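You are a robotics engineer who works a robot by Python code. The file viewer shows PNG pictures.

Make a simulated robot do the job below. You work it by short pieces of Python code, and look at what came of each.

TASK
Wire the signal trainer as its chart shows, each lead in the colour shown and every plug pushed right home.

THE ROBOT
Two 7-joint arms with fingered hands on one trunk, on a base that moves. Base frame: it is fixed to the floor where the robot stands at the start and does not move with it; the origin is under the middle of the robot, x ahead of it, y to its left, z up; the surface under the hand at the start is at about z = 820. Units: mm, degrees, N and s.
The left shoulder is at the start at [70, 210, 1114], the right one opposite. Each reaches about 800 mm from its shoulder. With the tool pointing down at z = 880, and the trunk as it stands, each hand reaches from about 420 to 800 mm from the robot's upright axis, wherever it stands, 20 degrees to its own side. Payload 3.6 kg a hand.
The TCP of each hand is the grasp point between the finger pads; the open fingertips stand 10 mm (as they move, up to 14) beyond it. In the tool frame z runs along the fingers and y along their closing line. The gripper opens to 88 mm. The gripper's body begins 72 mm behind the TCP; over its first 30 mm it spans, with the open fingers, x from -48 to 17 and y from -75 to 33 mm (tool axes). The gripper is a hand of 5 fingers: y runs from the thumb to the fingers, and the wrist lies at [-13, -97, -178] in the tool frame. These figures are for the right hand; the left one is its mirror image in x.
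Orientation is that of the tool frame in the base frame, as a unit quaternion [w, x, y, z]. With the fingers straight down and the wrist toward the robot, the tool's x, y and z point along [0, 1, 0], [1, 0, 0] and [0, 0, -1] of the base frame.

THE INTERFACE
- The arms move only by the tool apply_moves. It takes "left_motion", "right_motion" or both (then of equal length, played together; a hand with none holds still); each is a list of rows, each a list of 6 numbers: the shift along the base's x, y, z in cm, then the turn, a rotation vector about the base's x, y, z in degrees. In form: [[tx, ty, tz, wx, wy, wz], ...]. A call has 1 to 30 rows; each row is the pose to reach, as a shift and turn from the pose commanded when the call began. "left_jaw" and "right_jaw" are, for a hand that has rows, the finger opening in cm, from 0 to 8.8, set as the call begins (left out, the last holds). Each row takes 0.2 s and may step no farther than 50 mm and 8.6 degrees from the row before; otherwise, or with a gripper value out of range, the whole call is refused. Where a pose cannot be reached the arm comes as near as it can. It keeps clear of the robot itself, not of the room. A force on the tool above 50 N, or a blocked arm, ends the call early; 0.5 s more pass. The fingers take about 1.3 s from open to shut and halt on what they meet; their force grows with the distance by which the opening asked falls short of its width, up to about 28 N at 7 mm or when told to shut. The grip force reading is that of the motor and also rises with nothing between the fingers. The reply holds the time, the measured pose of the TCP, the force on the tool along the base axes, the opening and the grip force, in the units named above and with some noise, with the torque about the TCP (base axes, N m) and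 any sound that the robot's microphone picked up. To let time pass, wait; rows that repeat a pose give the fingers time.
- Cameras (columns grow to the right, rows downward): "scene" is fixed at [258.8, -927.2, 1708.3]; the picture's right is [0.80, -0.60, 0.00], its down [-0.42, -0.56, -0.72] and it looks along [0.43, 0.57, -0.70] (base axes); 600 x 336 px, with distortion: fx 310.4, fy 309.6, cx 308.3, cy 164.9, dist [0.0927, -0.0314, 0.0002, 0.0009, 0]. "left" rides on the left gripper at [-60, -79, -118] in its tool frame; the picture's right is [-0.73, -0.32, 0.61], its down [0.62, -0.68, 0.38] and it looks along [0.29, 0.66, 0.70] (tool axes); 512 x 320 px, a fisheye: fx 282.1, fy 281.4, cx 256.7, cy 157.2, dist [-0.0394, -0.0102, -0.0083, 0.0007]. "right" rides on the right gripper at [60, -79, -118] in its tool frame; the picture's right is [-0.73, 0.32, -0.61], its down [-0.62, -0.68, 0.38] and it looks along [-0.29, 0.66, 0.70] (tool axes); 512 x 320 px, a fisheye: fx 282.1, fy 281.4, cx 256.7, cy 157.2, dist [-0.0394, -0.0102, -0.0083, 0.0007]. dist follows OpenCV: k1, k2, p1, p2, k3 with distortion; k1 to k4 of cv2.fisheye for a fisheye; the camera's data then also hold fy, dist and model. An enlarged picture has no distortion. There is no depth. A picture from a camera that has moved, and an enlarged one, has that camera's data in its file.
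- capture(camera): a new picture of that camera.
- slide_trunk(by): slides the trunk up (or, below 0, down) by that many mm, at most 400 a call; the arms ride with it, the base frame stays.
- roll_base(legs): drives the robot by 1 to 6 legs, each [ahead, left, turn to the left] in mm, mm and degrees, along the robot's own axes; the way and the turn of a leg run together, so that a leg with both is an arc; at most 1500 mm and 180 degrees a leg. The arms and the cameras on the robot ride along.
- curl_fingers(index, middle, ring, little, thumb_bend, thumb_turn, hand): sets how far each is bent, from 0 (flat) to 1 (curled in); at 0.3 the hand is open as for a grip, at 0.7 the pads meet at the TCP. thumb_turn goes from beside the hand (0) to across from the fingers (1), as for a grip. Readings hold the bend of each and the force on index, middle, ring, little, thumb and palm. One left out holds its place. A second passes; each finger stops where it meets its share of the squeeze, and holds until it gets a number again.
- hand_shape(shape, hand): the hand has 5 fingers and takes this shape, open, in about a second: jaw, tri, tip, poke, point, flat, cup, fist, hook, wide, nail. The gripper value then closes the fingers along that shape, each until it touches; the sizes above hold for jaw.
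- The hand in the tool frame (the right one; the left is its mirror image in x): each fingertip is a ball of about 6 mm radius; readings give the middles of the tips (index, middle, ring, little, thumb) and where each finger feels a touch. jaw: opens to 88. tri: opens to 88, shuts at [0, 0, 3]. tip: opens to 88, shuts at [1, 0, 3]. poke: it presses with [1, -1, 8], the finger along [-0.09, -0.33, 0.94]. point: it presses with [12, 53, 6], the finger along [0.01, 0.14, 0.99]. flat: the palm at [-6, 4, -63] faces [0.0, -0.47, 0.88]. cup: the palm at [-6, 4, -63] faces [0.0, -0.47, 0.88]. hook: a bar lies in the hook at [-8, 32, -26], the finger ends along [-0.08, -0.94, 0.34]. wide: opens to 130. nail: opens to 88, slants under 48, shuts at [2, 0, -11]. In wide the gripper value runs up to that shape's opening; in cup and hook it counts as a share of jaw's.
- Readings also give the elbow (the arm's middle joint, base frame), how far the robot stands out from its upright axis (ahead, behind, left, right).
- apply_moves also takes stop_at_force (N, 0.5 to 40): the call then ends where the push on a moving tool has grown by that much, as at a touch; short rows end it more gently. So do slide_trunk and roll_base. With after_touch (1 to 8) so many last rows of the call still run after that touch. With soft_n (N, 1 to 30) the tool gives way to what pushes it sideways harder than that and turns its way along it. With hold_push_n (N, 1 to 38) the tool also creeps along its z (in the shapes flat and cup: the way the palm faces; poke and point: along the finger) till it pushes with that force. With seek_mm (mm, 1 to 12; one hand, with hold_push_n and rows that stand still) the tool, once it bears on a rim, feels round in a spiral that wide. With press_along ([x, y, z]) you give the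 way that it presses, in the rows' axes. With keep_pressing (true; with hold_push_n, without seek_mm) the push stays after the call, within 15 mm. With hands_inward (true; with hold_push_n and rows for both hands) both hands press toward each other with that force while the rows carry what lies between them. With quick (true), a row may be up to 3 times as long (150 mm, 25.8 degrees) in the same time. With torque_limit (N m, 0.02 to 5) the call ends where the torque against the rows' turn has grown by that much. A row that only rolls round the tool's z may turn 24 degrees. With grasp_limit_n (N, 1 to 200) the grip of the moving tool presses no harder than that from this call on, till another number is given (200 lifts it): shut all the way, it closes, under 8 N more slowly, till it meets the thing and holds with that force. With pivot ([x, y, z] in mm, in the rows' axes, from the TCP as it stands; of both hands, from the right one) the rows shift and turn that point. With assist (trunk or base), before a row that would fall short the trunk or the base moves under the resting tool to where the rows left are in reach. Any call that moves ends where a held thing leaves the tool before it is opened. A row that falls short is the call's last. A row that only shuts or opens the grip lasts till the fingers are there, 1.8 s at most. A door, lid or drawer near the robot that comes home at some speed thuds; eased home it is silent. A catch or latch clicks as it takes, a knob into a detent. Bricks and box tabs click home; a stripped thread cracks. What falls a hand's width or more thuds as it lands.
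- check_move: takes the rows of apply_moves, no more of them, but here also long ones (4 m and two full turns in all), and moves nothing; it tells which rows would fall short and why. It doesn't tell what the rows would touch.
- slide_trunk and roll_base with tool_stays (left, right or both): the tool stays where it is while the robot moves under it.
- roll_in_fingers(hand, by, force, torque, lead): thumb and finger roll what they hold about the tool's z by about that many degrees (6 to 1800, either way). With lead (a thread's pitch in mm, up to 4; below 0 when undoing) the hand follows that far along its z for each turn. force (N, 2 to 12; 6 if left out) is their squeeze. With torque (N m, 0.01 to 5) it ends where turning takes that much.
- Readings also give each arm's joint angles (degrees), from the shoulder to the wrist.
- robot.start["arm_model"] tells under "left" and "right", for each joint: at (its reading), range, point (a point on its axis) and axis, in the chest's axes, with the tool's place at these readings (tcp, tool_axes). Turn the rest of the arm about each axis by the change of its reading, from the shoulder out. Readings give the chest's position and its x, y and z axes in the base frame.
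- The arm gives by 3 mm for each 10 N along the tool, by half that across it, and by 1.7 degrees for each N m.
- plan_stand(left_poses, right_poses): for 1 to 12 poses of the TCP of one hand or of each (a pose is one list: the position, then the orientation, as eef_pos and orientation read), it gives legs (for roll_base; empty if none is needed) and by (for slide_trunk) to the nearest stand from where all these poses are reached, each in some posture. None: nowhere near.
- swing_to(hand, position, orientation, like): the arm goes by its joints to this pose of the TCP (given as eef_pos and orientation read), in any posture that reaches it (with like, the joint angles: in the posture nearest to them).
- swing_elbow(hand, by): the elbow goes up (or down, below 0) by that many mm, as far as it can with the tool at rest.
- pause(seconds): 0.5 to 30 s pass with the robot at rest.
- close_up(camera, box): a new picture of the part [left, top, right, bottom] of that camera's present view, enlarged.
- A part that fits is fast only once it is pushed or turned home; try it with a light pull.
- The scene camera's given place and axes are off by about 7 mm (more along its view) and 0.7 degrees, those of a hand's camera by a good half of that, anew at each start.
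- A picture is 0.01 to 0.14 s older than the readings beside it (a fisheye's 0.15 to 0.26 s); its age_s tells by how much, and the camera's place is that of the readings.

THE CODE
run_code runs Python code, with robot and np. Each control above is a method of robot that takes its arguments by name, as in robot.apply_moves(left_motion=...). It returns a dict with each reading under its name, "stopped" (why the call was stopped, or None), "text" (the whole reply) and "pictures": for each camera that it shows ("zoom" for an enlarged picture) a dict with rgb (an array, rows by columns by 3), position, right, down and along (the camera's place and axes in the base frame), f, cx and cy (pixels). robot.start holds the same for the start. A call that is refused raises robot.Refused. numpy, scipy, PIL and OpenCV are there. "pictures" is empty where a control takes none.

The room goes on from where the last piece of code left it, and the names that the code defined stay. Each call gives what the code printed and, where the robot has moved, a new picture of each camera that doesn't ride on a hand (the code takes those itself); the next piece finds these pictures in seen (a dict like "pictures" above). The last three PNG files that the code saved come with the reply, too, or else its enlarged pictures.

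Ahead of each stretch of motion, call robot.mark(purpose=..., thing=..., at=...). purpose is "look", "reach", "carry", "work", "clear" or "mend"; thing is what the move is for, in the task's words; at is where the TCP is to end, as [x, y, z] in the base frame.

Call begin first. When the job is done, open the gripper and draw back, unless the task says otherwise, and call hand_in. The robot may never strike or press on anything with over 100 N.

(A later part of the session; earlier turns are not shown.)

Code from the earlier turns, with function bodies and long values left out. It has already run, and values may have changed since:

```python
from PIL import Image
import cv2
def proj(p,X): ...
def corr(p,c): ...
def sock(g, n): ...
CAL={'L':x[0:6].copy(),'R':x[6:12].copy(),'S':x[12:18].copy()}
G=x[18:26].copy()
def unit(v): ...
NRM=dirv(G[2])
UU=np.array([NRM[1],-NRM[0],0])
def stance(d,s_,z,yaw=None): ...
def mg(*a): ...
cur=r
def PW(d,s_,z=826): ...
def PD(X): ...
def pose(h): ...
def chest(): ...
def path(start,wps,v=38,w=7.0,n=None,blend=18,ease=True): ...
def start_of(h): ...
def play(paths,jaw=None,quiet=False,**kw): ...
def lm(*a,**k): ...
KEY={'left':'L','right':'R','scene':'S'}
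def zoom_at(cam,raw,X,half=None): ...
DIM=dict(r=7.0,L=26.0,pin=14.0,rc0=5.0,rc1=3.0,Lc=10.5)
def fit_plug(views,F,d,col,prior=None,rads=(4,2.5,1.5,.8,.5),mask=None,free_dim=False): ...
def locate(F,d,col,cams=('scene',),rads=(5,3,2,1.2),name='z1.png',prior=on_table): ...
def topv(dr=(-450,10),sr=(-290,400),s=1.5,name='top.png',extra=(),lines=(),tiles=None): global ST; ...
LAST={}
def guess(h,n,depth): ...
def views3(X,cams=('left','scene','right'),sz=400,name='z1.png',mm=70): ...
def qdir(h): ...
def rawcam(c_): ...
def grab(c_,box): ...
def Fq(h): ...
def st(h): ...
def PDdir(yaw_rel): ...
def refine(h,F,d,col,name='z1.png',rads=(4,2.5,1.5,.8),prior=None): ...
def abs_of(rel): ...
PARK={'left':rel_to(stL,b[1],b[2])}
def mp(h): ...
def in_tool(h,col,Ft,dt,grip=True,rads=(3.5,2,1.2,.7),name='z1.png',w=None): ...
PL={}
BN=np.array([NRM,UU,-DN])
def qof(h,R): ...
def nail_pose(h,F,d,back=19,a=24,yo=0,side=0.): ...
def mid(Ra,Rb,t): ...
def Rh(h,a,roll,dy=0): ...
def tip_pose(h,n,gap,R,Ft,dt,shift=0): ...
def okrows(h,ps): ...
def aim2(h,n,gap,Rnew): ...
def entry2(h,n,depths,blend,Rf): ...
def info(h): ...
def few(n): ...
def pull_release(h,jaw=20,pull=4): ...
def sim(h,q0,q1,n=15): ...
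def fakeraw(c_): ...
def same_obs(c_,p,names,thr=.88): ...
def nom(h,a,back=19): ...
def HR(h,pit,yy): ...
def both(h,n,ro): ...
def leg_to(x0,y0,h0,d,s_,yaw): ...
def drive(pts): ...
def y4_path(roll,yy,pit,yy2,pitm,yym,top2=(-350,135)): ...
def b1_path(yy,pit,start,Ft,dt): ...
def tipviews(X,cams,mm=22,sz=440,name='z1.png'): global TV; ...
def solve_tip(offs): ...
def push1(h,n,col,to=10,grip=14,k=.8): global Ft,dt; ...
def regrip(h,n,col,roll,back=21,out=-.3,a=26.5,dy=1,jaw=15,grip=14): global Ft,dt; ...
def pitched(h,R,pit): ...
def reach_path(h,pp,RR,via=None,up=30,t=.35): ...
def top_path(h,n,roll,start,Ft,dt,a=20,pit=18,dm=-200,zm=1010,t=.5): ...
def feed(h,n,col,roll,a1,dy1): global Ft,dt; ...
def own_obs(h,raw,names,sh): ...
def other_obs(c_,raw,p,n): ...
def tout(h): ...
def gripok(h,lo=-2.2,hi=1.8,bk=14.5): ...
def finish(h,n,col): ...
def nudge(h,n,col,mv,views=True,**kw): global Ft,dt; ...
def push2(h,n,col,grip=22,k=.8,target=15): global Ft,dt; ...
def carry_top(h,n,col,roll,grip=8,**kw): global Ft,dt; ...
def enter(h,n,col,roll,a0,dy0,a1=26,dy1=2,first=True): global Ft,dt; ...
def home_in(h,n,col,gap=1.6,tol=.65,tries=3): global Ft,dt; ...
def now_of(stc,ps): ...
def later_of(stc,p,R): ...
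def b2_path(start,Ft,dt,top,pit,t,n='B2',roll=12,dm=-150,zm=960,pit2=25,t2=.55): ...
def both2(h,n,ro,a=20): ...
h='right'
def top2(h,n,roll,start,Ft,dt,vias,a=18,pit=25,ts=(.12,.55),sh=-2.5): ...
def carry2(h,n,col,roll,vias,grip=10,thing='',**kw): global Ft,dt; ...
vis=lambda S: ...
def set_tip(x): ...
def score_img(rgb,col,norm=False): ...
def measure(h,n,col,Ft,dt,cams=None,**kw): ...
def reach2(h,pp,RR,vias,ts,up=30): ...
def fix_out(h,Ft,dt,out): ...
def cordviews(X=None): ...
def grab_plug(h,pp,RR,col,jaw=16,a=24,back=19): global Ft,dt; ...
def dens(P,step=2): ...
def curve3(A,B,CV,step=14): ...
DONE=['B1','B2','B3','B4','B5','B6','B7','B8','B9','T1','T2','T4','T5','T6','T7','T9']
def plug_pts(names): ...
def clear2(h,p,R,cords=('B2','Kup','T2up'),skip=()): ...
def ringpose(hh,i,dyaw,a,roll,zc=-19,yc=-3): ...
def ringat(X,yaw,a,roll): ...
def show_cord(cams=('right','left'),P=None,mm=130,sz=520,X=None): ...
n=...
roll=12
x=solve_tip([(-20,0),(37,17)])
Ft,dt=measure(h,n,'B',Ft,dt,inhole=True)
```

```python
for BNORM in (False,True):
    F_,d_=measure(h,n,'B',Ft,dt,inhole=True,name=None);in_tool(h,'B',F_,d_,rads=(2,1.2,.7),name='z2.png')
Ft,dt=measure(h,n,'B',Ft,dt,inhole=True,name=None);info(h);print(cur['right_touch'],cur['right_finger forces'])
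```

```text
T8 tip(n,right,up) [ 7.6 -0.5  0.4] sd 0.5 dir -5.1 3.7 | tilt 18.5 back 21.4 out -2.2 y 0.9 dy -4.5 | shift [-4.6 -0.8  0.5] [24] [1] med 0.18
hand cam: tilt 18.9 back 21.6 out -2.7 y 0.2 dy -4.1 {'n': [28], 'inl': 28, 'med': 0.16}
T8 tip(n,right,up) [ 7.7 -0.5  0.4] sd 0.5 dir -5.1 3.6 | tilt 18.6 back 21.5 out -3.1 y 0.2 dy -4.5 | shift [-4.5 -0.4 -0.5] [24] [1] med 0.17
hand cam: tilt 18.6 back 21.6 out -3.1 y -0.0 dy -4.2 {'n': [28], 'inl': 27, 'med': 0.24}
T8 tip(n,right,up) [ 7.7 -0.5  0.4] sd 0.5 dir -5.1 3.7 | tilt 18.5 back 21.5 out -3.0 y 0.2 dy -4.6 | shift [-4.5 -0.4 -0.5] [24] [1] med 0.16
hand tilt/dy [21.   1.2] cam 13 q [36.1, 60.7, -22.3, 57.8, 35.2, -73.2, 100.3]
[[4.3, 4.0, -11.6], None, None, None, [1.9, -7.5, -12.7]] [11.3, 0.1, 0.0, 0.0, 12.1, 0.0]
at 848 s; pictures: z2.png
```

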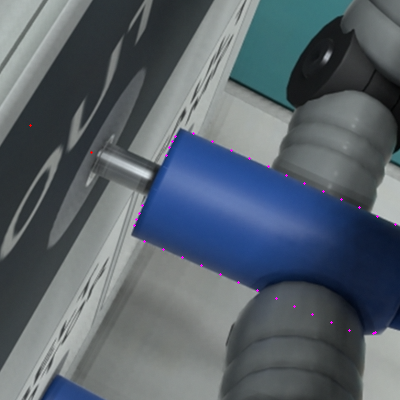

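```python
push2(h,n,'B',k=.95,grip=21)
```

```text
t 849.9 F(n,q,y) [-17.2   4.6   0.2] ff [19.3, 18.1] grip 20.9 [[3.2, 7.4, -8.9], [-0.8, -9.0, -12.9]] [[3.1, 3.4, -11.1], [-1.3, -5.8, -14.5]] [] 
T8 tip(n,right,up) [10.  -0.4 -0.8] sd 0.9 dir -2.3 -4.9 | tilt 26.2 back 15.5 out -4.1 y 0.0 dy -0.3 | shift [-4.4 -0.2  0.6] [21] [0] med 0.26
hand tilt/dy [21.  1.] cam 5 q [39.9, 58.4, -23.4, 53.8, 33.3, -73.0, 98.8]
at 850 s; pictures: scene, z1.png
```

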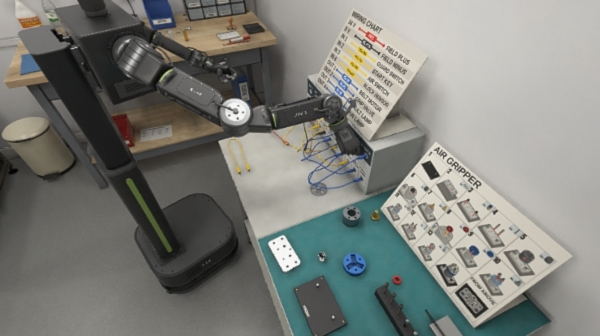

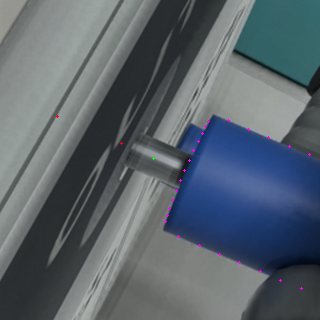

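```python
robot.mark(purpose='mend',thing='re-grip the blue plug in OUT3',at=[float(v) for v in pose(h)[0]])
p0,R0=start_of(h);f=max(0,-Fq(h)[0]);u=p0-NRM*f/2.3+qdir(h)*1.5
R=Rh(h,21,roll,1);d=unit(NRM+[0,0,.03]);F=sock(G,n)+NRM*1.5-d*(DIM['pin']+1.5-10)
tg=(F-d*21-qof(h,R)*.3-R@mp(h)-LAST['shift'],R);print(BN@(tg[0]-pose(h)[0]))
play({h:[((p0+u)/2,R0),(u,R0)]},quiet=True)
r=play({h:[(u,R0)]*2+path((u,R0),[tg],v=5,w=3,n=3)+[tg]},jaw={h:15},quiet=True)
pt,Rt=pose(h);BNORM=False
Ft,dt=measure(h,n,'B',Rt.T@(F-pt-LAST['shift']),Rt.T@d,held=False,inhole=True,rads=(2.5,2,1.3,.9),name='z2.png')
in_tool(h,'B',Ft,dt,grip=False,rads=(2,1.2,.7),name='z1.png');print(cur['right_fingertips'][::4])
```

```text
[-5.26  0.16  1.72]
T8 tip(n,right,up) [8.1 0.1 0. ] sd 0.5 dir 0.5 0.2 | tilt 20.6 back 19.9 out -0.5 y -0.1 dy 1.7 | shift [-5.3 -1.   2.3] [29] [1] med 0.25
hand cam: tilt 19.4 back 20.2 out -0.9 y -0.7 dy 1.2 {'n': [32], 'inl': 32, 'med': 0.27}
[[1.6, 13.7, -10.8], [2.1, -14.9, -11.4]]
at 854 s; pictures: scene, z2.png, z1.png
```

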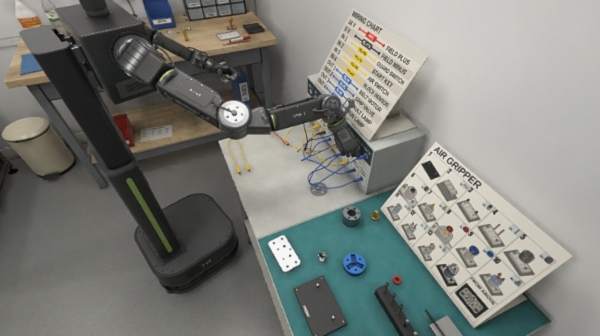

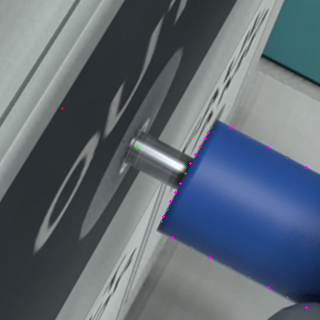

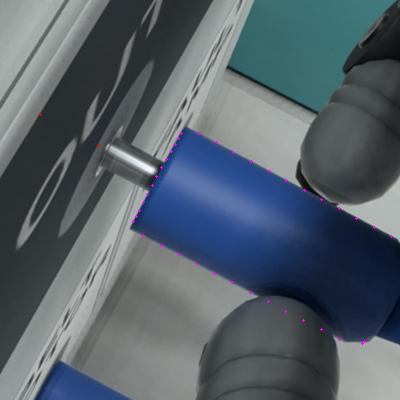

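```python
p0,R0=start_of(h);tg=p0-qdir(h)*1.1-NRM*.6
r=play({h:[(tg,R0)]*5},jaw={h:0},grasp_limit_n=16,quiet=True);st(h)
pt,Rt=pose(h);Ft,dt=measure(h,n,'B',Rt.T@(LAST['F']-pt-LAST['shift']),Rt.T@LAST['d'],inhole=True,rads=(2.5,2,1.3,.9));gripok(h)
```

```text
t 855.6 F(n,q,y) [-0.5 -0.2  0.8] ff [13.7, 13.0] grip 16.0 [[2.4, 7.2, -10.0], [2.0, -9.3, -12.2]] [[2.9, 5.4, -11.0], [2.0, -6.1, -11.8]] [] 
T8 tip(n,right,up) [ 7.8 -0.1 -0.3] sd 0.6 dir -1.4 -3.2 | tilt 24.4 back 20.0 out -1.5 y 1.1 dy 0.5 | shift [-4.7 -0.5  1. ] [28] [1] med 0.22
out by touch -0.7, blended -1.0
at 856 s; pictures: scene, z1.png
```

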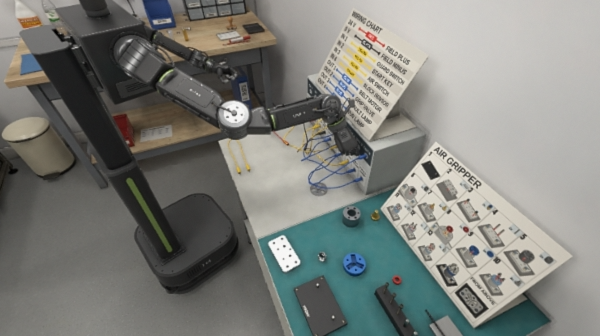

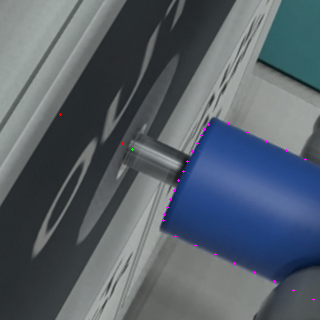

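```python
robot.mark(purpose='work',thing='push the blue plug into OUT3',at=[float(v) for v in pose(h)[0]+NRM*8])
push2(h,n,'B',k=1.05,grip=22)
```

```text
t 857.4 F(n,q,y) [-15.7   0.5  -0.5] ff [18.4, 19.1] grip 22.0 [[2.4, 7.2, -10.0], [-0.1, -9.1, -13.3]] [[2.7, 4.9, -11.2], [0.3, -4.9, -13.6]] [] 
T8 tip(n,right,up) [10.5 -0.2 -0.6] sd 0.9 dir -1.4 -4.0 | tilt 25.0 back 14.9 out -2.6 y 1.4 dy 0.5 | shift [-4.7 -0.9  2. ] [24] [0] med 0.36
hand tilt/dy [20.9  1. ] cam 4 q [40.5, 57.9, -23.3, 52.9, 32.7, -72.8, 98.3]
at 857 s; pictures: scene, z1.png
```

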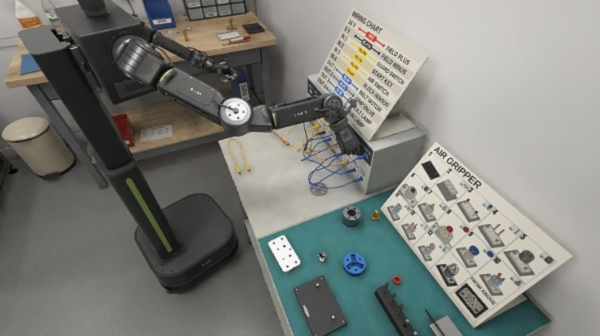

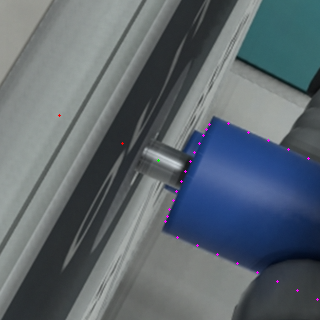

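```python
print(cur['right_finger forces'],clear2(h,pose(h)[0]+LAST['shift']+NRM*4,pose(h)[1]))
p0,R0=start_of(h);dn_=qdir(h)*1.2
r=play({h:[(p0+dn_*a+NRM*b,R0) for a,b in ((.6,0),(1,.6),(1,1.6),(1,2.6),(1,3.4),(1,3.4))]},jaw={h:0},grasp_limit_n=26,quiet=True);st(h)
Ft,dt=guess(h,n,12.5);Ft,dt=measure(h,n,'B',Ft,dt,inhole=True);print(cur['right_finger forces'])
```

```text
[18.4, 0.1, 0.0, 0.0, 19.1, 0.0] [159, 5, 7, 117, 198, 162]
t 858.7 F(n,q,y) [-13.2  -0.1  -2.2] ff [17.0, 19.6] grip 26.0 [[3.0, 4.8, -12.4], [2.8, -7.3, -11.9]] [[5.3, 3.2, -14.2], [-7.5, 2.0, -27.4], [2.0, -5.4, -14.4]] ['heard: snap'] 
T8 tip(n,right,up) [12.3 -0.2  0.4] sd 0.9 dir -1.0 1.9 | tilt 19.3 back 11.6 out -5.2 y 1.1 dy -0.3 | shift [-4.7 -1.2  2.2] [21] [0] med 0.53
[17.0, 11.6, 0.0, 0.0, 19.6, 0.0]
at 859 s; pictures: scene, z1.png
```

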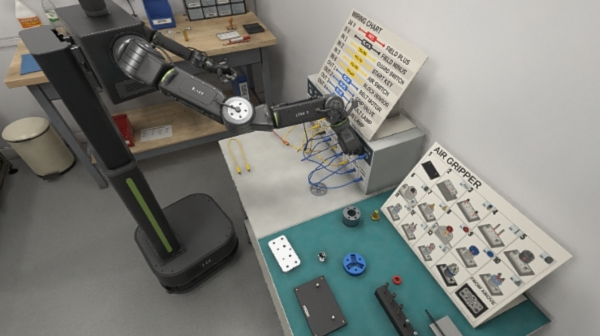

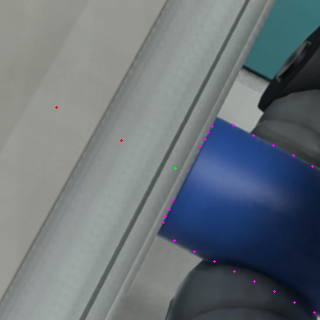

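```python
pull_release(h,18,4);CAMS=None;BNORM=False
PL['red']=locate(PW(-156,-121),PDdir(-78),'R',cams=('scene','left'),name='z1.png')
PL['Y1a']=locate(*PL['Y1a'],'Y',name=None);PL['Y1b']=locate(*PL['Y1b'],'Y',name=None)
topv(dr=(-430,10),sr=(-300,300),s=1.5)
hh='left'
jobs={'pred':[nail_pose(hh,*PL['red'],19.5,24,-3)],'pY1a':[nail_pose(hh,*PL['Y1a'],19.5,24,-3)]}
for ro in (35,50,65): jobs['T0_%d'%ro]=both2(hh,'T0',ro,22)
for ro in (45,55,65): jobs['B0_%d'%ro]=both(hh,'B0',ro)
for s_,yw in ((0,-10),(60,-10),(60,-18),(110,-14),(160,-14),(200,-14)):
    stc=stance(-699,s_,1276,G[2]+yw)
    print(s_,yw,{k:(min(lm(hh,*p,stc) for p in v),min(mg(hh,*p,stc,20) for p in v)) for k,v in jobs.items()})
print(clear2(hh,*jobs['pred'][0]))
```

```text
pull 3.2 N [24.7, 26.3]
F [780.78 -41.68 826.08] panel [-155.38 -119.92  826.08] yaw -84.4 pitch 0.0 {'n': [42, 47], 'inl': 88, 'med': 0.62}
F [531.66 -76.68 826.09] panel [-393.36  -38.4   826.09] yaw -102.8 pitch 0.2 {'n': [42], 'inl': 42, 'med': 0.86}
F [568.71 -85.   826.09] panel [-355.41  -37.24  826.09] yaw -102.8 pitch 0.2 {'n': [42], 'inl': 42, 'med': 0.84}
0 -10 {'pred': (40, 41), 'pY1a': (18, 18), 'T0_35': (12, 19), 'T0_50': (21, 27), 'T0_65': (26, 32), 'B0_45': (32, 38), 'B0_55': (36, 42), 'B0_65': (42, 42)}
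60 -10 {'pred': (48, 48), 'pY1a': (17, 17), 'T0_35': (12, 19), 'T0_50': (19, 25), 'T0_65': (26, 27), 'B0_45': (36, 36), 'B0_55': (38, 38), 'B0_65': (35, 38)}
60 -18 {'pred': (44, 44), 'pY1a': (16, 16), 'T0_35': (6, 20), 'T0_50': (12, 25), 'T0_65': (14, 26), 'B0_45': (38, 38), 'B0_55': (45, 39), 'B0_65': (38, 45)}
110 -14 {'pred': (49, 49), 'pY1a': (18, 18), 'T0_35': (12, 22), 'T0_50': (21, 23), 'T0_65': (24, 28), 'B0_45': (35, 38), 'B0_55': (38, 42), 'B0_65': (29, 29)}
160 -14 {'pred': (53, 53), 'pY1a': (21, 21), 'T0_35': (11, 22), 'T0_50': (17, 27), 'T0_65': (16, 19), 'B0_45': (36, 39), 'B0_55': (24, 24), 'B0_65': (-1, -1)}
200 -14 {'pred': (56, 58), 'pY1a': (23, 23), 'T0_35': (11, 27), 'T0_50': (18, 22), 'T0_65': (-1, -1), 'B0_45': (21, 21), 'B0_55': (-1, -1), 'B0_65': (-1, -1)}
[3, 124, 92, 60, 94, 73]
at 862 s; pictures: scene, z1.png, top.png
```

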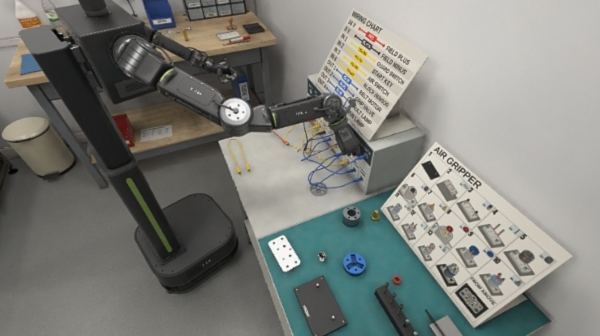

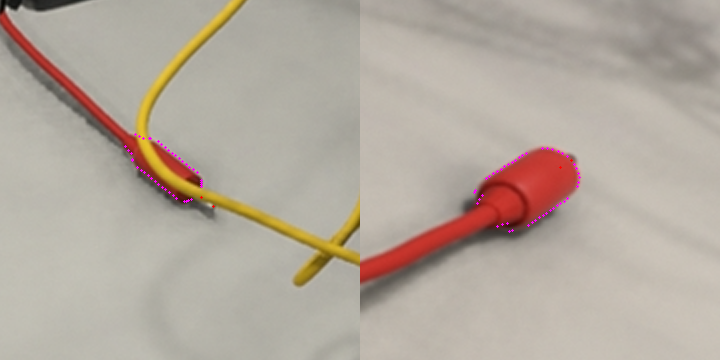

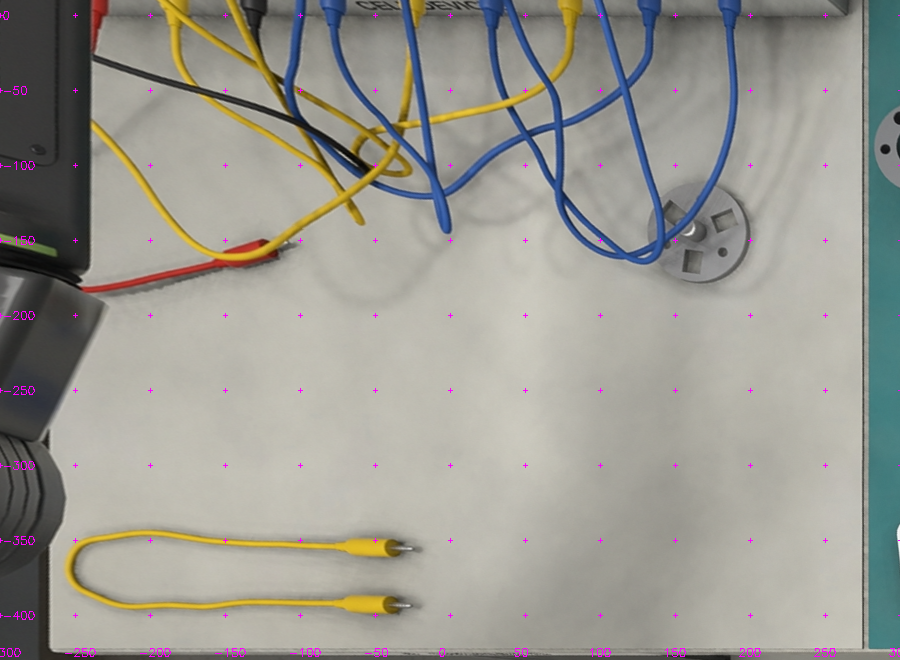

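```python
DONE+=['T8']
hh='left';DONE.append('T0')
for ro in (45,55,62,70): print(ro,[clear2(hh,*p,skip=()) for p in both(hh,'B0',ro)])
DONE.pop()
SR=(-700,70,-10);S1=stance(SR[0],SR[1],chest()[0][2],G[2]+SR[2])
p0,R0=start_of('right');pk=abs_of(PARK['right']);q0=qof('right',R0)
for X1,X2,t1,t2 in (((-150,130,1035),(-250,-100,1015),.15,.6),((-150,130,1035),(-250,-100,1015),.3,.8)):
    psR=path((p0,R0),[(p0-q0*32-NRM*12,R0),(PW(*X1),mid(R0,pk[1],t1)),(PW(*X2),mid(R0,pk[1],t2)),pk],w=8,v=44,blend=22)
    print(len(psR),okrows('right',psR),np.min([clear2('right',*p,skip=('T8',)) for p in psR],0),PD(pk[0]))
F,d=PL['red'];pp,RR=nail_pose(hh,F,d,19.5,24,-3)
rdy=now_of(S1,[(PW(-225,-165,960),RR)])[0];psL=path(start_of(hh),[rdy],w=8,n=len(psR));print(PD(rdy[0]),rdy[0],okrows(hh,psL))
Fn,dn=nom(hh,24,20)
for roll in (50,60):
    a_,pre=top2(hh,'T0',roll,(pp+[0,0,21],RR),Fn,dn,[(-170,-165,925),(-150,-225,1000)],a=22,pit=12)
    ch=psL[2::4]+[rdy]+now_of(S1,[(pp+[0,0,70],RR),(pp,RR)]+a_+[(pre[0]+NRM*29,pre[1])]);print(len(ch),okrows(hh,ch[-30:]))
```

```text
45 [[30, 2, 14, 73, 48, 85], [29, 25, 18, 68, 58, 96]]
55 [[26, 2, 18, 74, 63, 108], [26, 28, 19, 68, 72, 113]]
62 [[23, 2, 19, 75, 73, 118], [24, 31, 20, 70, 82, 122]]
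70 [[20, 2, 21, 76, 85, 125], [21, 31, 22, 71, 93, 123]]
21 ok [147  13   8 107 110  85] [-259.73 -339.54  976.07]
22 ok [147  11   8 104 110  84] [-259.73 -339.54  976.07]
[-387.06 -738.44  959.21] [670.38 609.51 959.21] ok
24 ok
25 ok
at 862 s; pictures: scene
```

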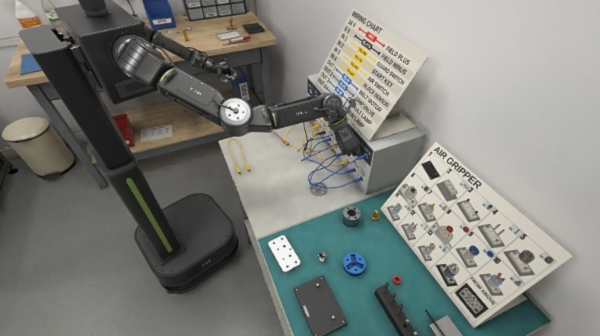

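```python
psR=path((p0,R0),[(p0-q0*32-NRM*12,R0),(PW(-150,130,1035),mid(R0,pk[1],.15)),(PW(-250,-100,1015),mid(R0,pk[1],.6)),pk],w=8,v=44,blend=22)
psL=path(start_of('left'),[rdy],w=8,n=len(psR))
robot.mark(purpose='reach',thing='free plug of the red lead',at=[float(v) for v in pp])
r=play({'left':psL,'right':psR},jaw={'left':16})
r=drive([(-712,-120,3),SR])
print(PD(pose('left')[0]),PD(pose('right')[0]))
views3(sock(G,'T8')-NRM*10,cams=('scene','right'),sz=550,name='z2.png',mm=150)
views3(sock(G,'B1')-NRM*10,cams=('scene','right','left'),sz=400,name='z1.png',mm=90)
```

```text
t 868.2 stopped=None
 left pos [667.9, 606.0, 957.7] F [0.0, 0.5, -0.8] M [0.0, 0.01, 0.0] w 16.2 grip 0.0 q [49.8, 87.9, -84.0, 128.1, 21.0, -38.5, 106.5]
 right pos [718.7, 192.5, 977.8] F [0.4, 0.4, 0.1] M [0.0, 0.02, 0.02] w 18.1 grip 0.1 q [2.8, 33.4, -12.4, 105.2, 99.3, -55.0, -18.9]
 >left joints allow a turn about the tool's z of: [30.0, -110.0]
 >right joints allow a turn about the tool's z of: [190.0, -60.0]
[[ -40.6 -187.2  -13.8]
 [  23.6 -189.3  -13. ]] -> [206.9, -121.2, -20.9] [-703.83   66.8     0.  ] None [212.2, -121.9, 1275.2] t 871.7
[-227.91 -167.13  958.9 ] [-293.79  243.37  976.8 ]
at 872 s; pictures: scene, z2.png, z1.png
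```

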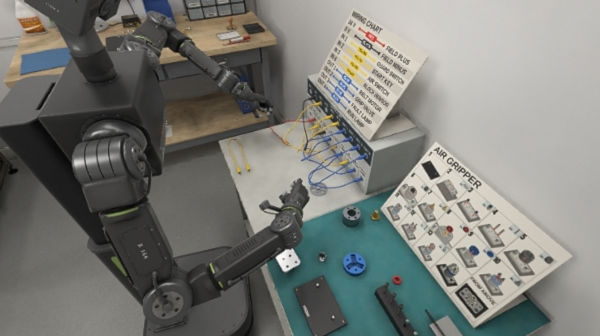

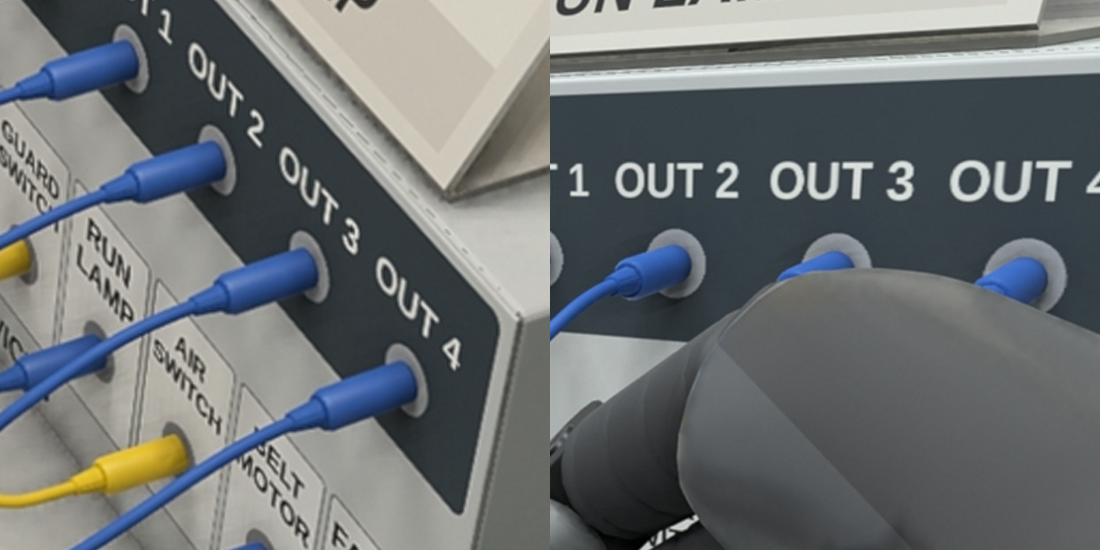

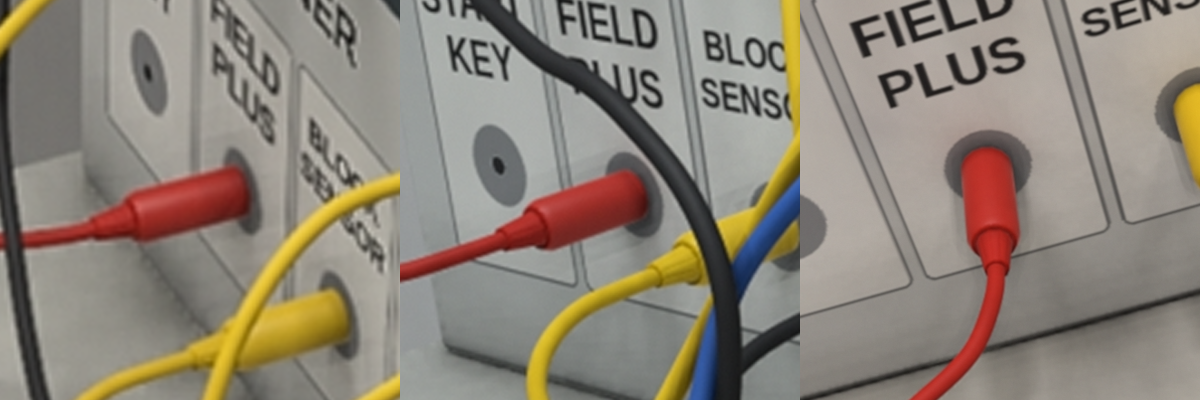

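```python
COL={'B0':'Y','B1':'R','B2':'Y','B3':'K','B4':'B','B5':'Y','B6':'B','B7':'Y','B8':'B','B9':'B','T0':'R','T1':'K','T2':'Y','T3':'Y','T4':'Y','T5':'Y','T6':'B','T7':'B','T8':'B','T9':'B'}
def depth_of(n_,cam='scene'):
    S_=sock(G,n_);raw=rawcam(cam);q=corr(zoom_at(cam,raw,S_-NRM*14,None if cam=='scene' else 1.0),CAL[KEY[cam]])
    F_,d_,inf=fit_plug([q],S_.copy(),NRM,COL[n_],lambda F,d:np.r_[((F-S_)@UU)/.3,(d-NRM)@UU/.02],rads=(2.5,1.5,1,.8))
    return BN@(F_-S_),inf['inl'],inf['med']
for n_ in DONE: print(n_,*depth_of(n_))
h='left';F,d=PL['red'];pp,RR=nail_pose(h,F,d,19.5,24,-3)
ps=path(start_of(h),[(pp+[0,0,70]-NRM*18-UU*8,RR),(pp+[0,0,26],RR)],w=8)
a_,pre=top2(h,'T0',50,(pp+[0,0,21],RR),Fn,dn,[(-170,-165,925),(-150,-225,1000)],a=22,pit=12)
t_=okrows(h,(ps+[(pp,RR)]+a_+[(pre[0]+NRM*29,pre[1])])[-30:]);print(t_,np.min([clear2(h,*p) for p in ps+a_],0))
if t_=='ok':
    r=play({h:ps+[ps[-1]]})
    F,d,i_=refine(h,F,d,'R');print(PD(F))
```

```text
B1 [-1.01 -0.02  0.37] 47 0.54
B2 [-0.38 -0.02  0.29] 42 0.48
B3 [ 0.46 -0.02 -0.2 ] 47 0.35
B4 [-0.21 -0.03  0.1 ] 47 0.48
B5 [-0.34 -0.01  0.2 ] 31 0.54
B6 [-0.51 -0.02  0.2 ] 41 0.6
B7 [-0.22 -0.03 -0.38] 47 0.51
B8 [-0.59 -0.04  0.58] 47 0.51
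B9 [-0.51 -0.05  0.15] 47 0.6
T1 [ 0.32 -0.01 -0.43] 37 0.22
T2 [-0.54 -0.02  0.19] 47 0.43
T4 [-0.44 -0.03  0.23] 47 0.63
T5 [-0.77 -0.04  0.16] 47 0.66
T6 [-0.63 -0.04  0.32] 47 0.62
T7 [-0.65 -0.04  0.39] 47 0.56
T9 [-0.29 -0.05 -0.23] 47 0.63
T8 [-0.77 -0.04  0.04] 47 0.55
ok [29 30 18 58 21 61]
t 873.3 stopped=None
 left pos [779.8, -27.2, 843.7] F [-0.6, 0.4, -0.2] M [-0.02, 0.0, -0.02] w 16.2 grip 0.1 q [43.0, 64.8, -83.3, 100.5, 11.7, -32.8, 110.4]
 >left joints allow a turn about the tool's z of: [130.0, -170.0]
moved by [ 3.81 -1.39 -0.73] yaw -84.4 -> -83.7 pitch -0.4 {'n': [28], 'inl': 28, 'med': 0.27}
[-151.38 -119.28  825.34]
at 873 s; pictures: scene, z1.png
```

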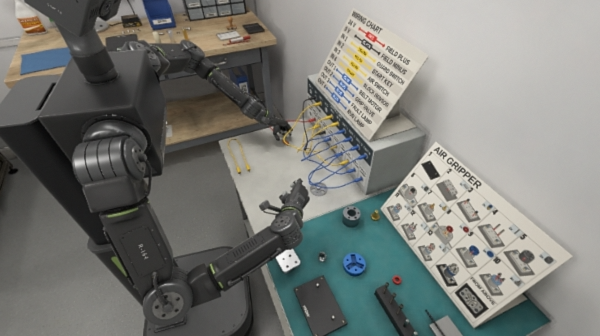

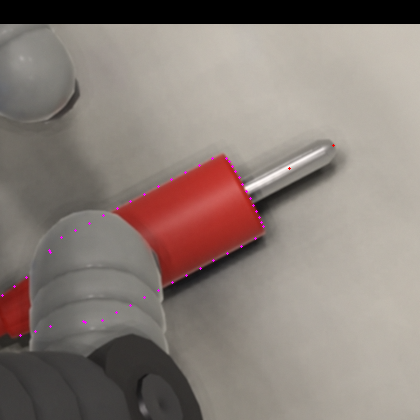

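```python
pp,RR=nail_pose(h,F,d,20,24,-3)
ok=grab_plug(h,pp,RR,'R');print(ok)
```

```text
tips [6.0, 30.1, 30.9, 31.6, 8.5] [[1.3, 9.1, -4.0], None, None, None, None] True [1.1, -0.3, 0.6]
t 878.2 F(n,q,y) [ 0.8 -3.7  0.9] ff [6.3, 3.9] grip 5.1 [[-2.2, 7.6, -10.6], [-1.9, -12.6, -12.1]] [[-1.4, 6.5, -9.5], [-1.8, -7.3, -11.2]] [] 
tips [6.5, 7.7]
t 879.4 F(n,q,y) [0.4 0.9 0.3] ff [4.6, 4.7] grip 4.6 [[-2.2, 7.6, -10.6], [-1.9, -12.6, -12.1]] [[-3.6, 4.6, -9.3], [-2.1, -7.3, -10.6]] [] 
hand cam: tilt 25.1 back 21.1 out 0.6 y 1.4 dy -2.1 {'n': [36], 'inl': 36, 'med': 0.19}
True
at 879 s; pictures: scene, z1.png
```

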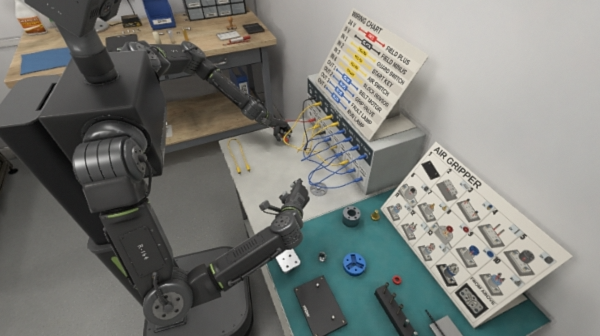

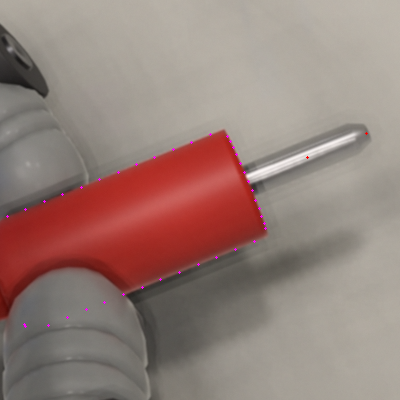

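```python
n='T0';roll=50
carry2(h,n,'R',roll,[(-205,-160,925),(-185,-205,1005)],grip=10,thing='red lead plug to 24V',a=22,pit=12,ts=(.2,.7))
```

```text
15 ok 31
t 883.0 stopped=None
 left pos [914.8, 33.9, 983.3] F [-0.1, -0.3, 1.1] M [0.0, 0.0, -0.03] w 6.3 grip 9.5 q [58.6, 60.5, -63.4, 73.4, 80.3, -64.6, 124.2]
 >left_touch: [[-2.6, 3.7, -9.4], -, -, -, [-2.1, -7.4, -10.5]]
 >left joints allow a turn about the tool's z of: [150.0, -40.0]
t 883.0 F(n,q,y) [-0.  -0.5 -1. ] ff [7.8, 7.9] grip 9.5 [[-2.2, 7.6, -10.6], [-3.4, -11.7, -12.0]] [[-2.6, 3.7, -9.4], [-2.1, -7.4, -10.5]] [] 
hand cam: tilt -16.7 back 52.9 out -21.4 y -9.9 dy -19.7 {'n': [23], 'inl': 4, 'med': 6.77}
left T0 0.89(-0.1,0.0) B0 0.97(0.0,-0.1)
scene T0 0.94(0.1,-0.1) B0 0.97(0.0,-0.1) T0 0.95(0.0,-0.1)
right   B0 0.98(0.4,0.7)
T0 tip(n,right,up) [-16.  -21.9  70.6] sd 1.7 dir -14.9 51.2 | tilt -43.0 back 60.5 out -0.7 y 1.2 dy -29.8 | shift [-2.7  1.2  3.6] [31, 0, 0] [2, 3, 1] med 1.07
hand tilt/dy [21.9 -0.2] cam 29 q [58.6, 60.5, -63.4, 73.4, 80.3, -64.6, 124.2]
at 883 s; pictures: scene, z1.png
```

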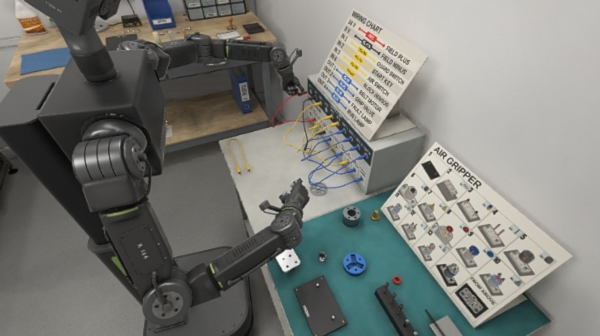

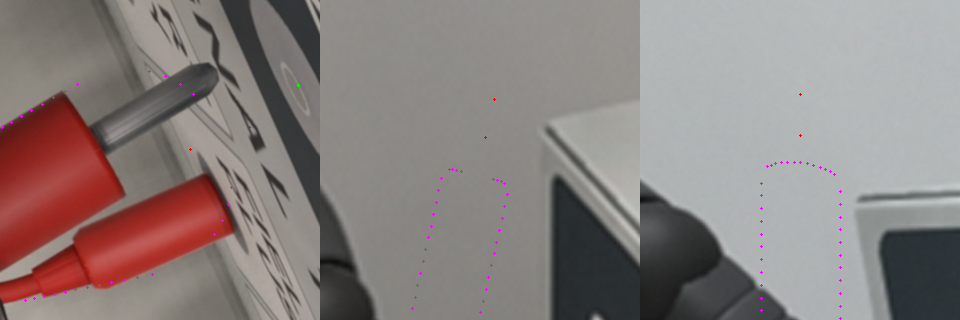

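```python
LAST['shift']=BN.T@[-2.7,1,0]
Ft,dt=nom(h,20,21);Ft=Ft+[0,3,0]
Ft,dt=in_tool(h,'R',Ft,dt,name='z2.png',rads=(2,1.5,1,.7))
Ft,dt=measure(h,n,'R',Ft,dt,verbose=True,rads=(2.5,2,1.3,.9));info(h)
```

```text
hand cam: tilt 21.0 back 22.4 out 1.0 y 2.9 dy 6.2 {'n': [35], 'inl': 35, 'med': 0.3}
left T0 0.89(-0.1,0.0) B0 0.97(0.0,-0.1)
scene B0 0.95(0.1,-0.3) T0 0.94(0.1,-0.2)
right   B0 0.98(0.4,0.7)
T0 tip(n,right,up) [-6.7 -4.5 -1.4] sd 0.3 dir -4.9 -3.3 | tilt 20.2 back 22.3 out 0.2 y 2.1 dy 5.4 | shift [-2.1  2.1  1.3] [31, 39, 39] [2, 2, 1] med 0.28
hand tilt/dy [21.9 -0.2] cam 28 q [58.6, 60.5, -63.4, 73.4, 80.3, -64.6, 124.2]
at 883 s; pictures: z2.png, z1.png
```

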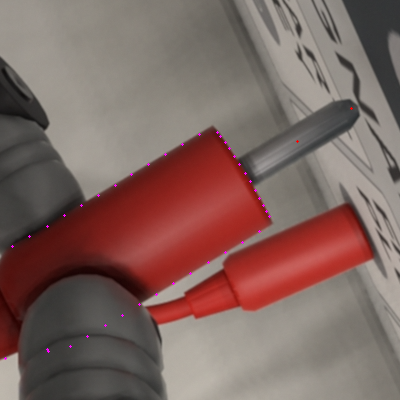

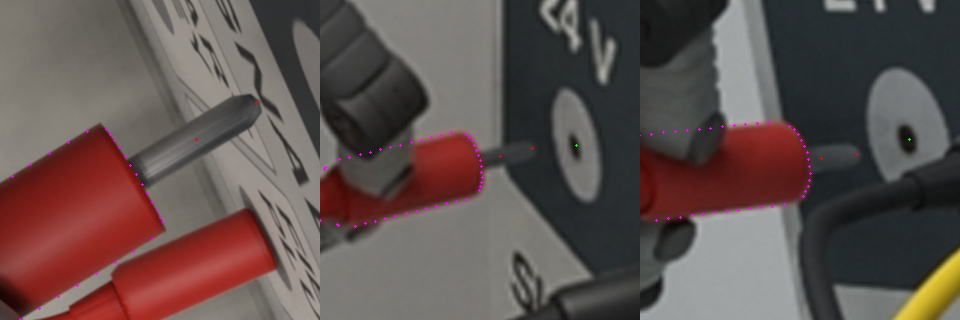

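```python
robot.mark(purpose='work',thing='push the red plug into 24V',at=[float(v) for v in tip_pose(h,n,-13.5,Rh(h,23,roll,2),Ft,dt)[0]])
tg=aim2(h,n,2.3,Rh(h,21.5,roll,4));print(okrows(h,[tg,(tg[0]+NRM*22,Rh(h,23,roll,3))]));r=play({h:path(start_of(h),[tg],v=5,w=3,n=3)+[tg]},quiet=True)
Ft,dt=measure(h,n,'R',Ft,dt,rads=(2,1.3,.9))
```

```text
ok
T0 tip(n,right,up) [-2.6 -0.3 -0.7] sd 0.3 dir -1.0 0.6 | tilt 20.4 back 22.0 out 0.9 y 1.9 dy 4.2 | shift [-1.2  2.4  1.3] [23, 39, 40] [2, 2, 1] med 0.27
at 884 s; pictures: scene, z1.png
```

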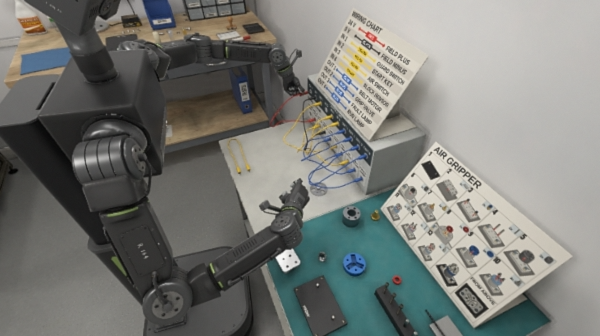

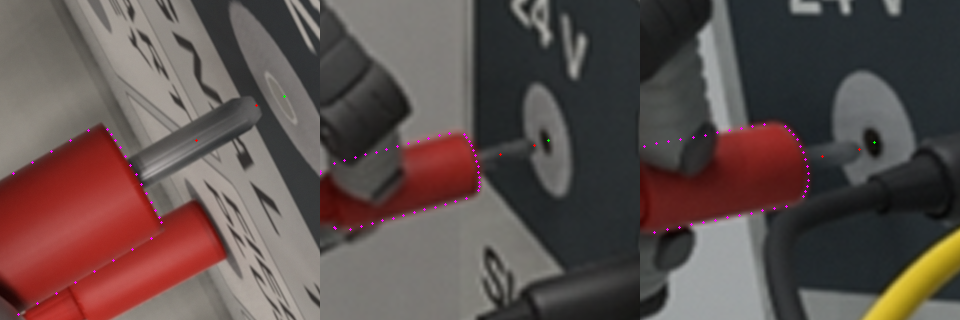

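```python
r=play({h:entry2(h,n,[-1.6,-.6,.4,1.6,2.7,3.6,4.4],[0,0,0,0,.35,.75,1.0],Rh(h,23,roll,3))},stop_at_force=2.5,quiet=True);st(h)
Ft,dt=guess(h,n,3.2);Ft,dt=measure(h,n,'R',Ft,dt,rads=(2,1.3,.9));gripok(h)
```

```text
t 886.6 F(n,q,y) [-1.   0.   1.1] ff [9.9, 8.5] grip 9.7 [[-2.2, 7.6, -10.6], [-2.4, -9.2, -12.3]] [[-4.4, 4.2, -8.0], [-1.9, -6.1, -9.5]] [] stopped in row 7 (left hand): the force on the tool changed by as much as was asked; the commanded pose now lies on the row's line, as far along as the tool got
T0 tip(n,right,up) [ 3.  -0.1  0. ] sd 0.3 dir -0.4 0.8 | tilt 22.1 back 21.5 out 1.5 y 2.2 dy 2.6 | shift [-2.3 -0.3  1. ] [24, 40, 39] [2, 2, 1] med 0.23
out by touch 1.5, blended 1.5
at 887 s; pictures: scene, z1.png
```

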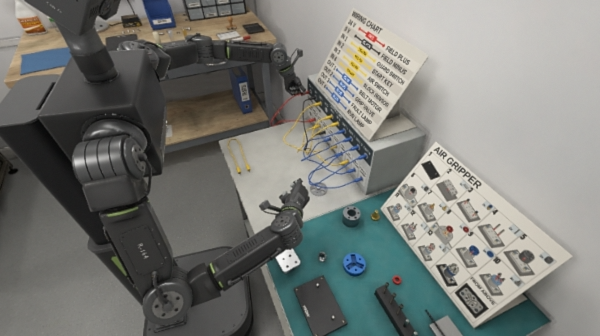

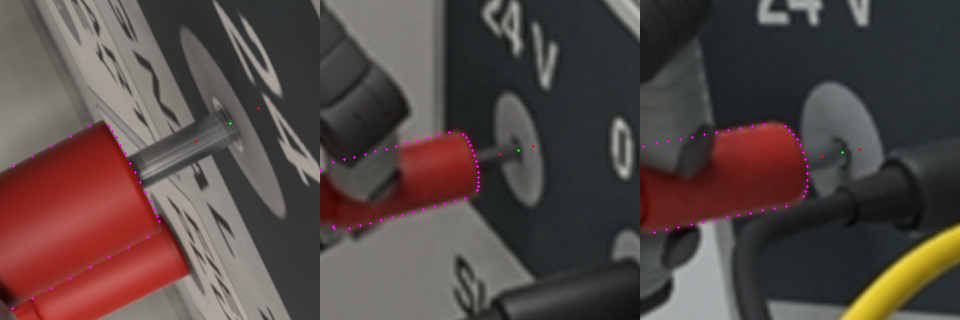

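```python
LAST['d']=unit(LAST['d']+qdir(h)*.02)
finish(h,n,'R')
```

```text
out by touch 1.5, blended 1.5 
t 888.3 F(n,q,y) [-4.1  0.5  1.2] ff [13.3, 11.7] grip 14.1 [[-2.2, 7.6, -10.6], [-2.0, -10.5, -11.7]] [[-2.7, 5.1, -8.3], [-2.1, -6.2, -10.6]] [] 
T0 tip(n,right,up) [ 7.2 -0.2 -0. ] sd 0.2 dir -1.8 -0.7 | tilt 21.9 back 20.4 out -1.4 y 0.8 dy 4.5 | shift [-1.6  0.7 -2.4] [23, 38, 38] [2, 2, 1] med 0.17
out by touch 1.1, blended 0.3 
t 890.4 F(n,q,y) [-17.1   0.5   0.5] ff [22.5, 20.6] grip 21.9 [[-2.2, 7.6, -10.6], [0.2, -10.3, -12.4]] [[-3.4, 5.1, -7.5], [1.1, -5.6, -9.2]] ['heard: snap'] 
T0 tip(n,right,up) [13.4 -0.1  0.3] sd 0.2 dir 0.1 1.5 | tilt 21.8 back 17.3 out 1.2 y 2.4 dy 1.9 | shift [-1.9  2.   1.6] [23, 39, 38] [1, 2, 1] med 0.27
hand tilt/dy [22.7  3. ] cam 10 q [59.8, 55.7, -62.4, 65.1, 79.8, -62.7, 118.1]
at 890 s; pictures: scene, z1.png
```

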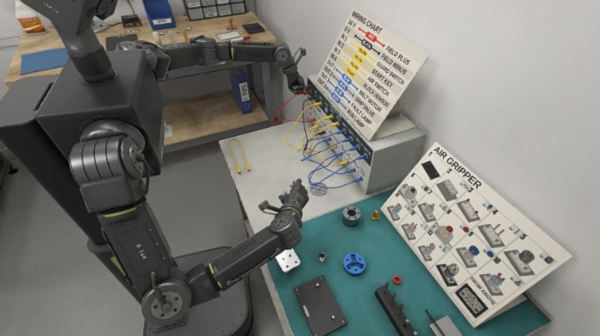

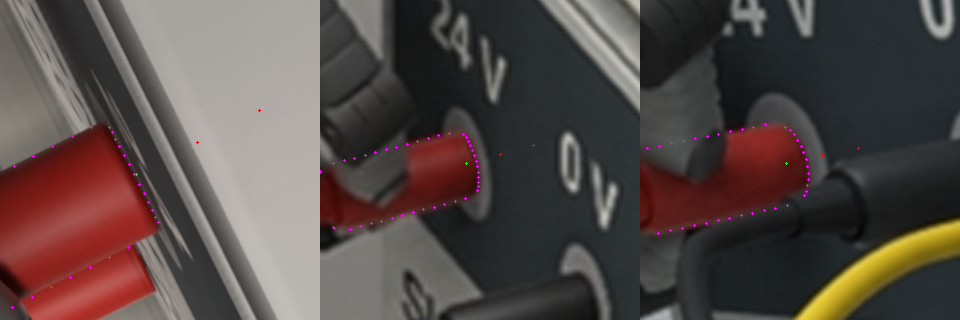

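```python
pull_release(h,16,4);DONE.append('T0')
def twoviews(X,c2='right',half=(50,42),h2=2.2):
    uv=proj(rawcam('scene'),X)[0];p=grab('scene',[int(uv[0]-half[0]),int(uv[1]-half[1]),int(uv[0]+half[0]),int(uv[1]+half[1])])
    im=p['rgb'];k=1000/im.shape[1];Image.fromarray(cv2.resize(im,None,fx=k,fy=k,interpolation=cv2.INTER_CUBIC)).save('scene_z.png');ps=corr(p,CAL['S'])
    p=zoom_at(c2,rawcam(c2),X,h2);im=p['rgb'];k2=1000/im.shape[1];Image.fromarray(cv2.resize(im,None,fx=k2,fy=k2,interpolation=cv2.INTER_CUBIC)).save('hand_z.png')
    return (ps,k),(corr(p,CAL[KEY[c2]]),k2)
CV=twoviews(PW(-110,-190,910));print(depth_of('T0'),depth_of('B1'))
```

```text
pull 7.2 N [20.0, 19.4]
(array([-0.12, -0.01,  0.19]), 41, 0.2) (array([-0.92, -0.02,  0.29]), 47, 0.43)
at 894 s; pictures: scene, scene_z.png, hand_z.png
```

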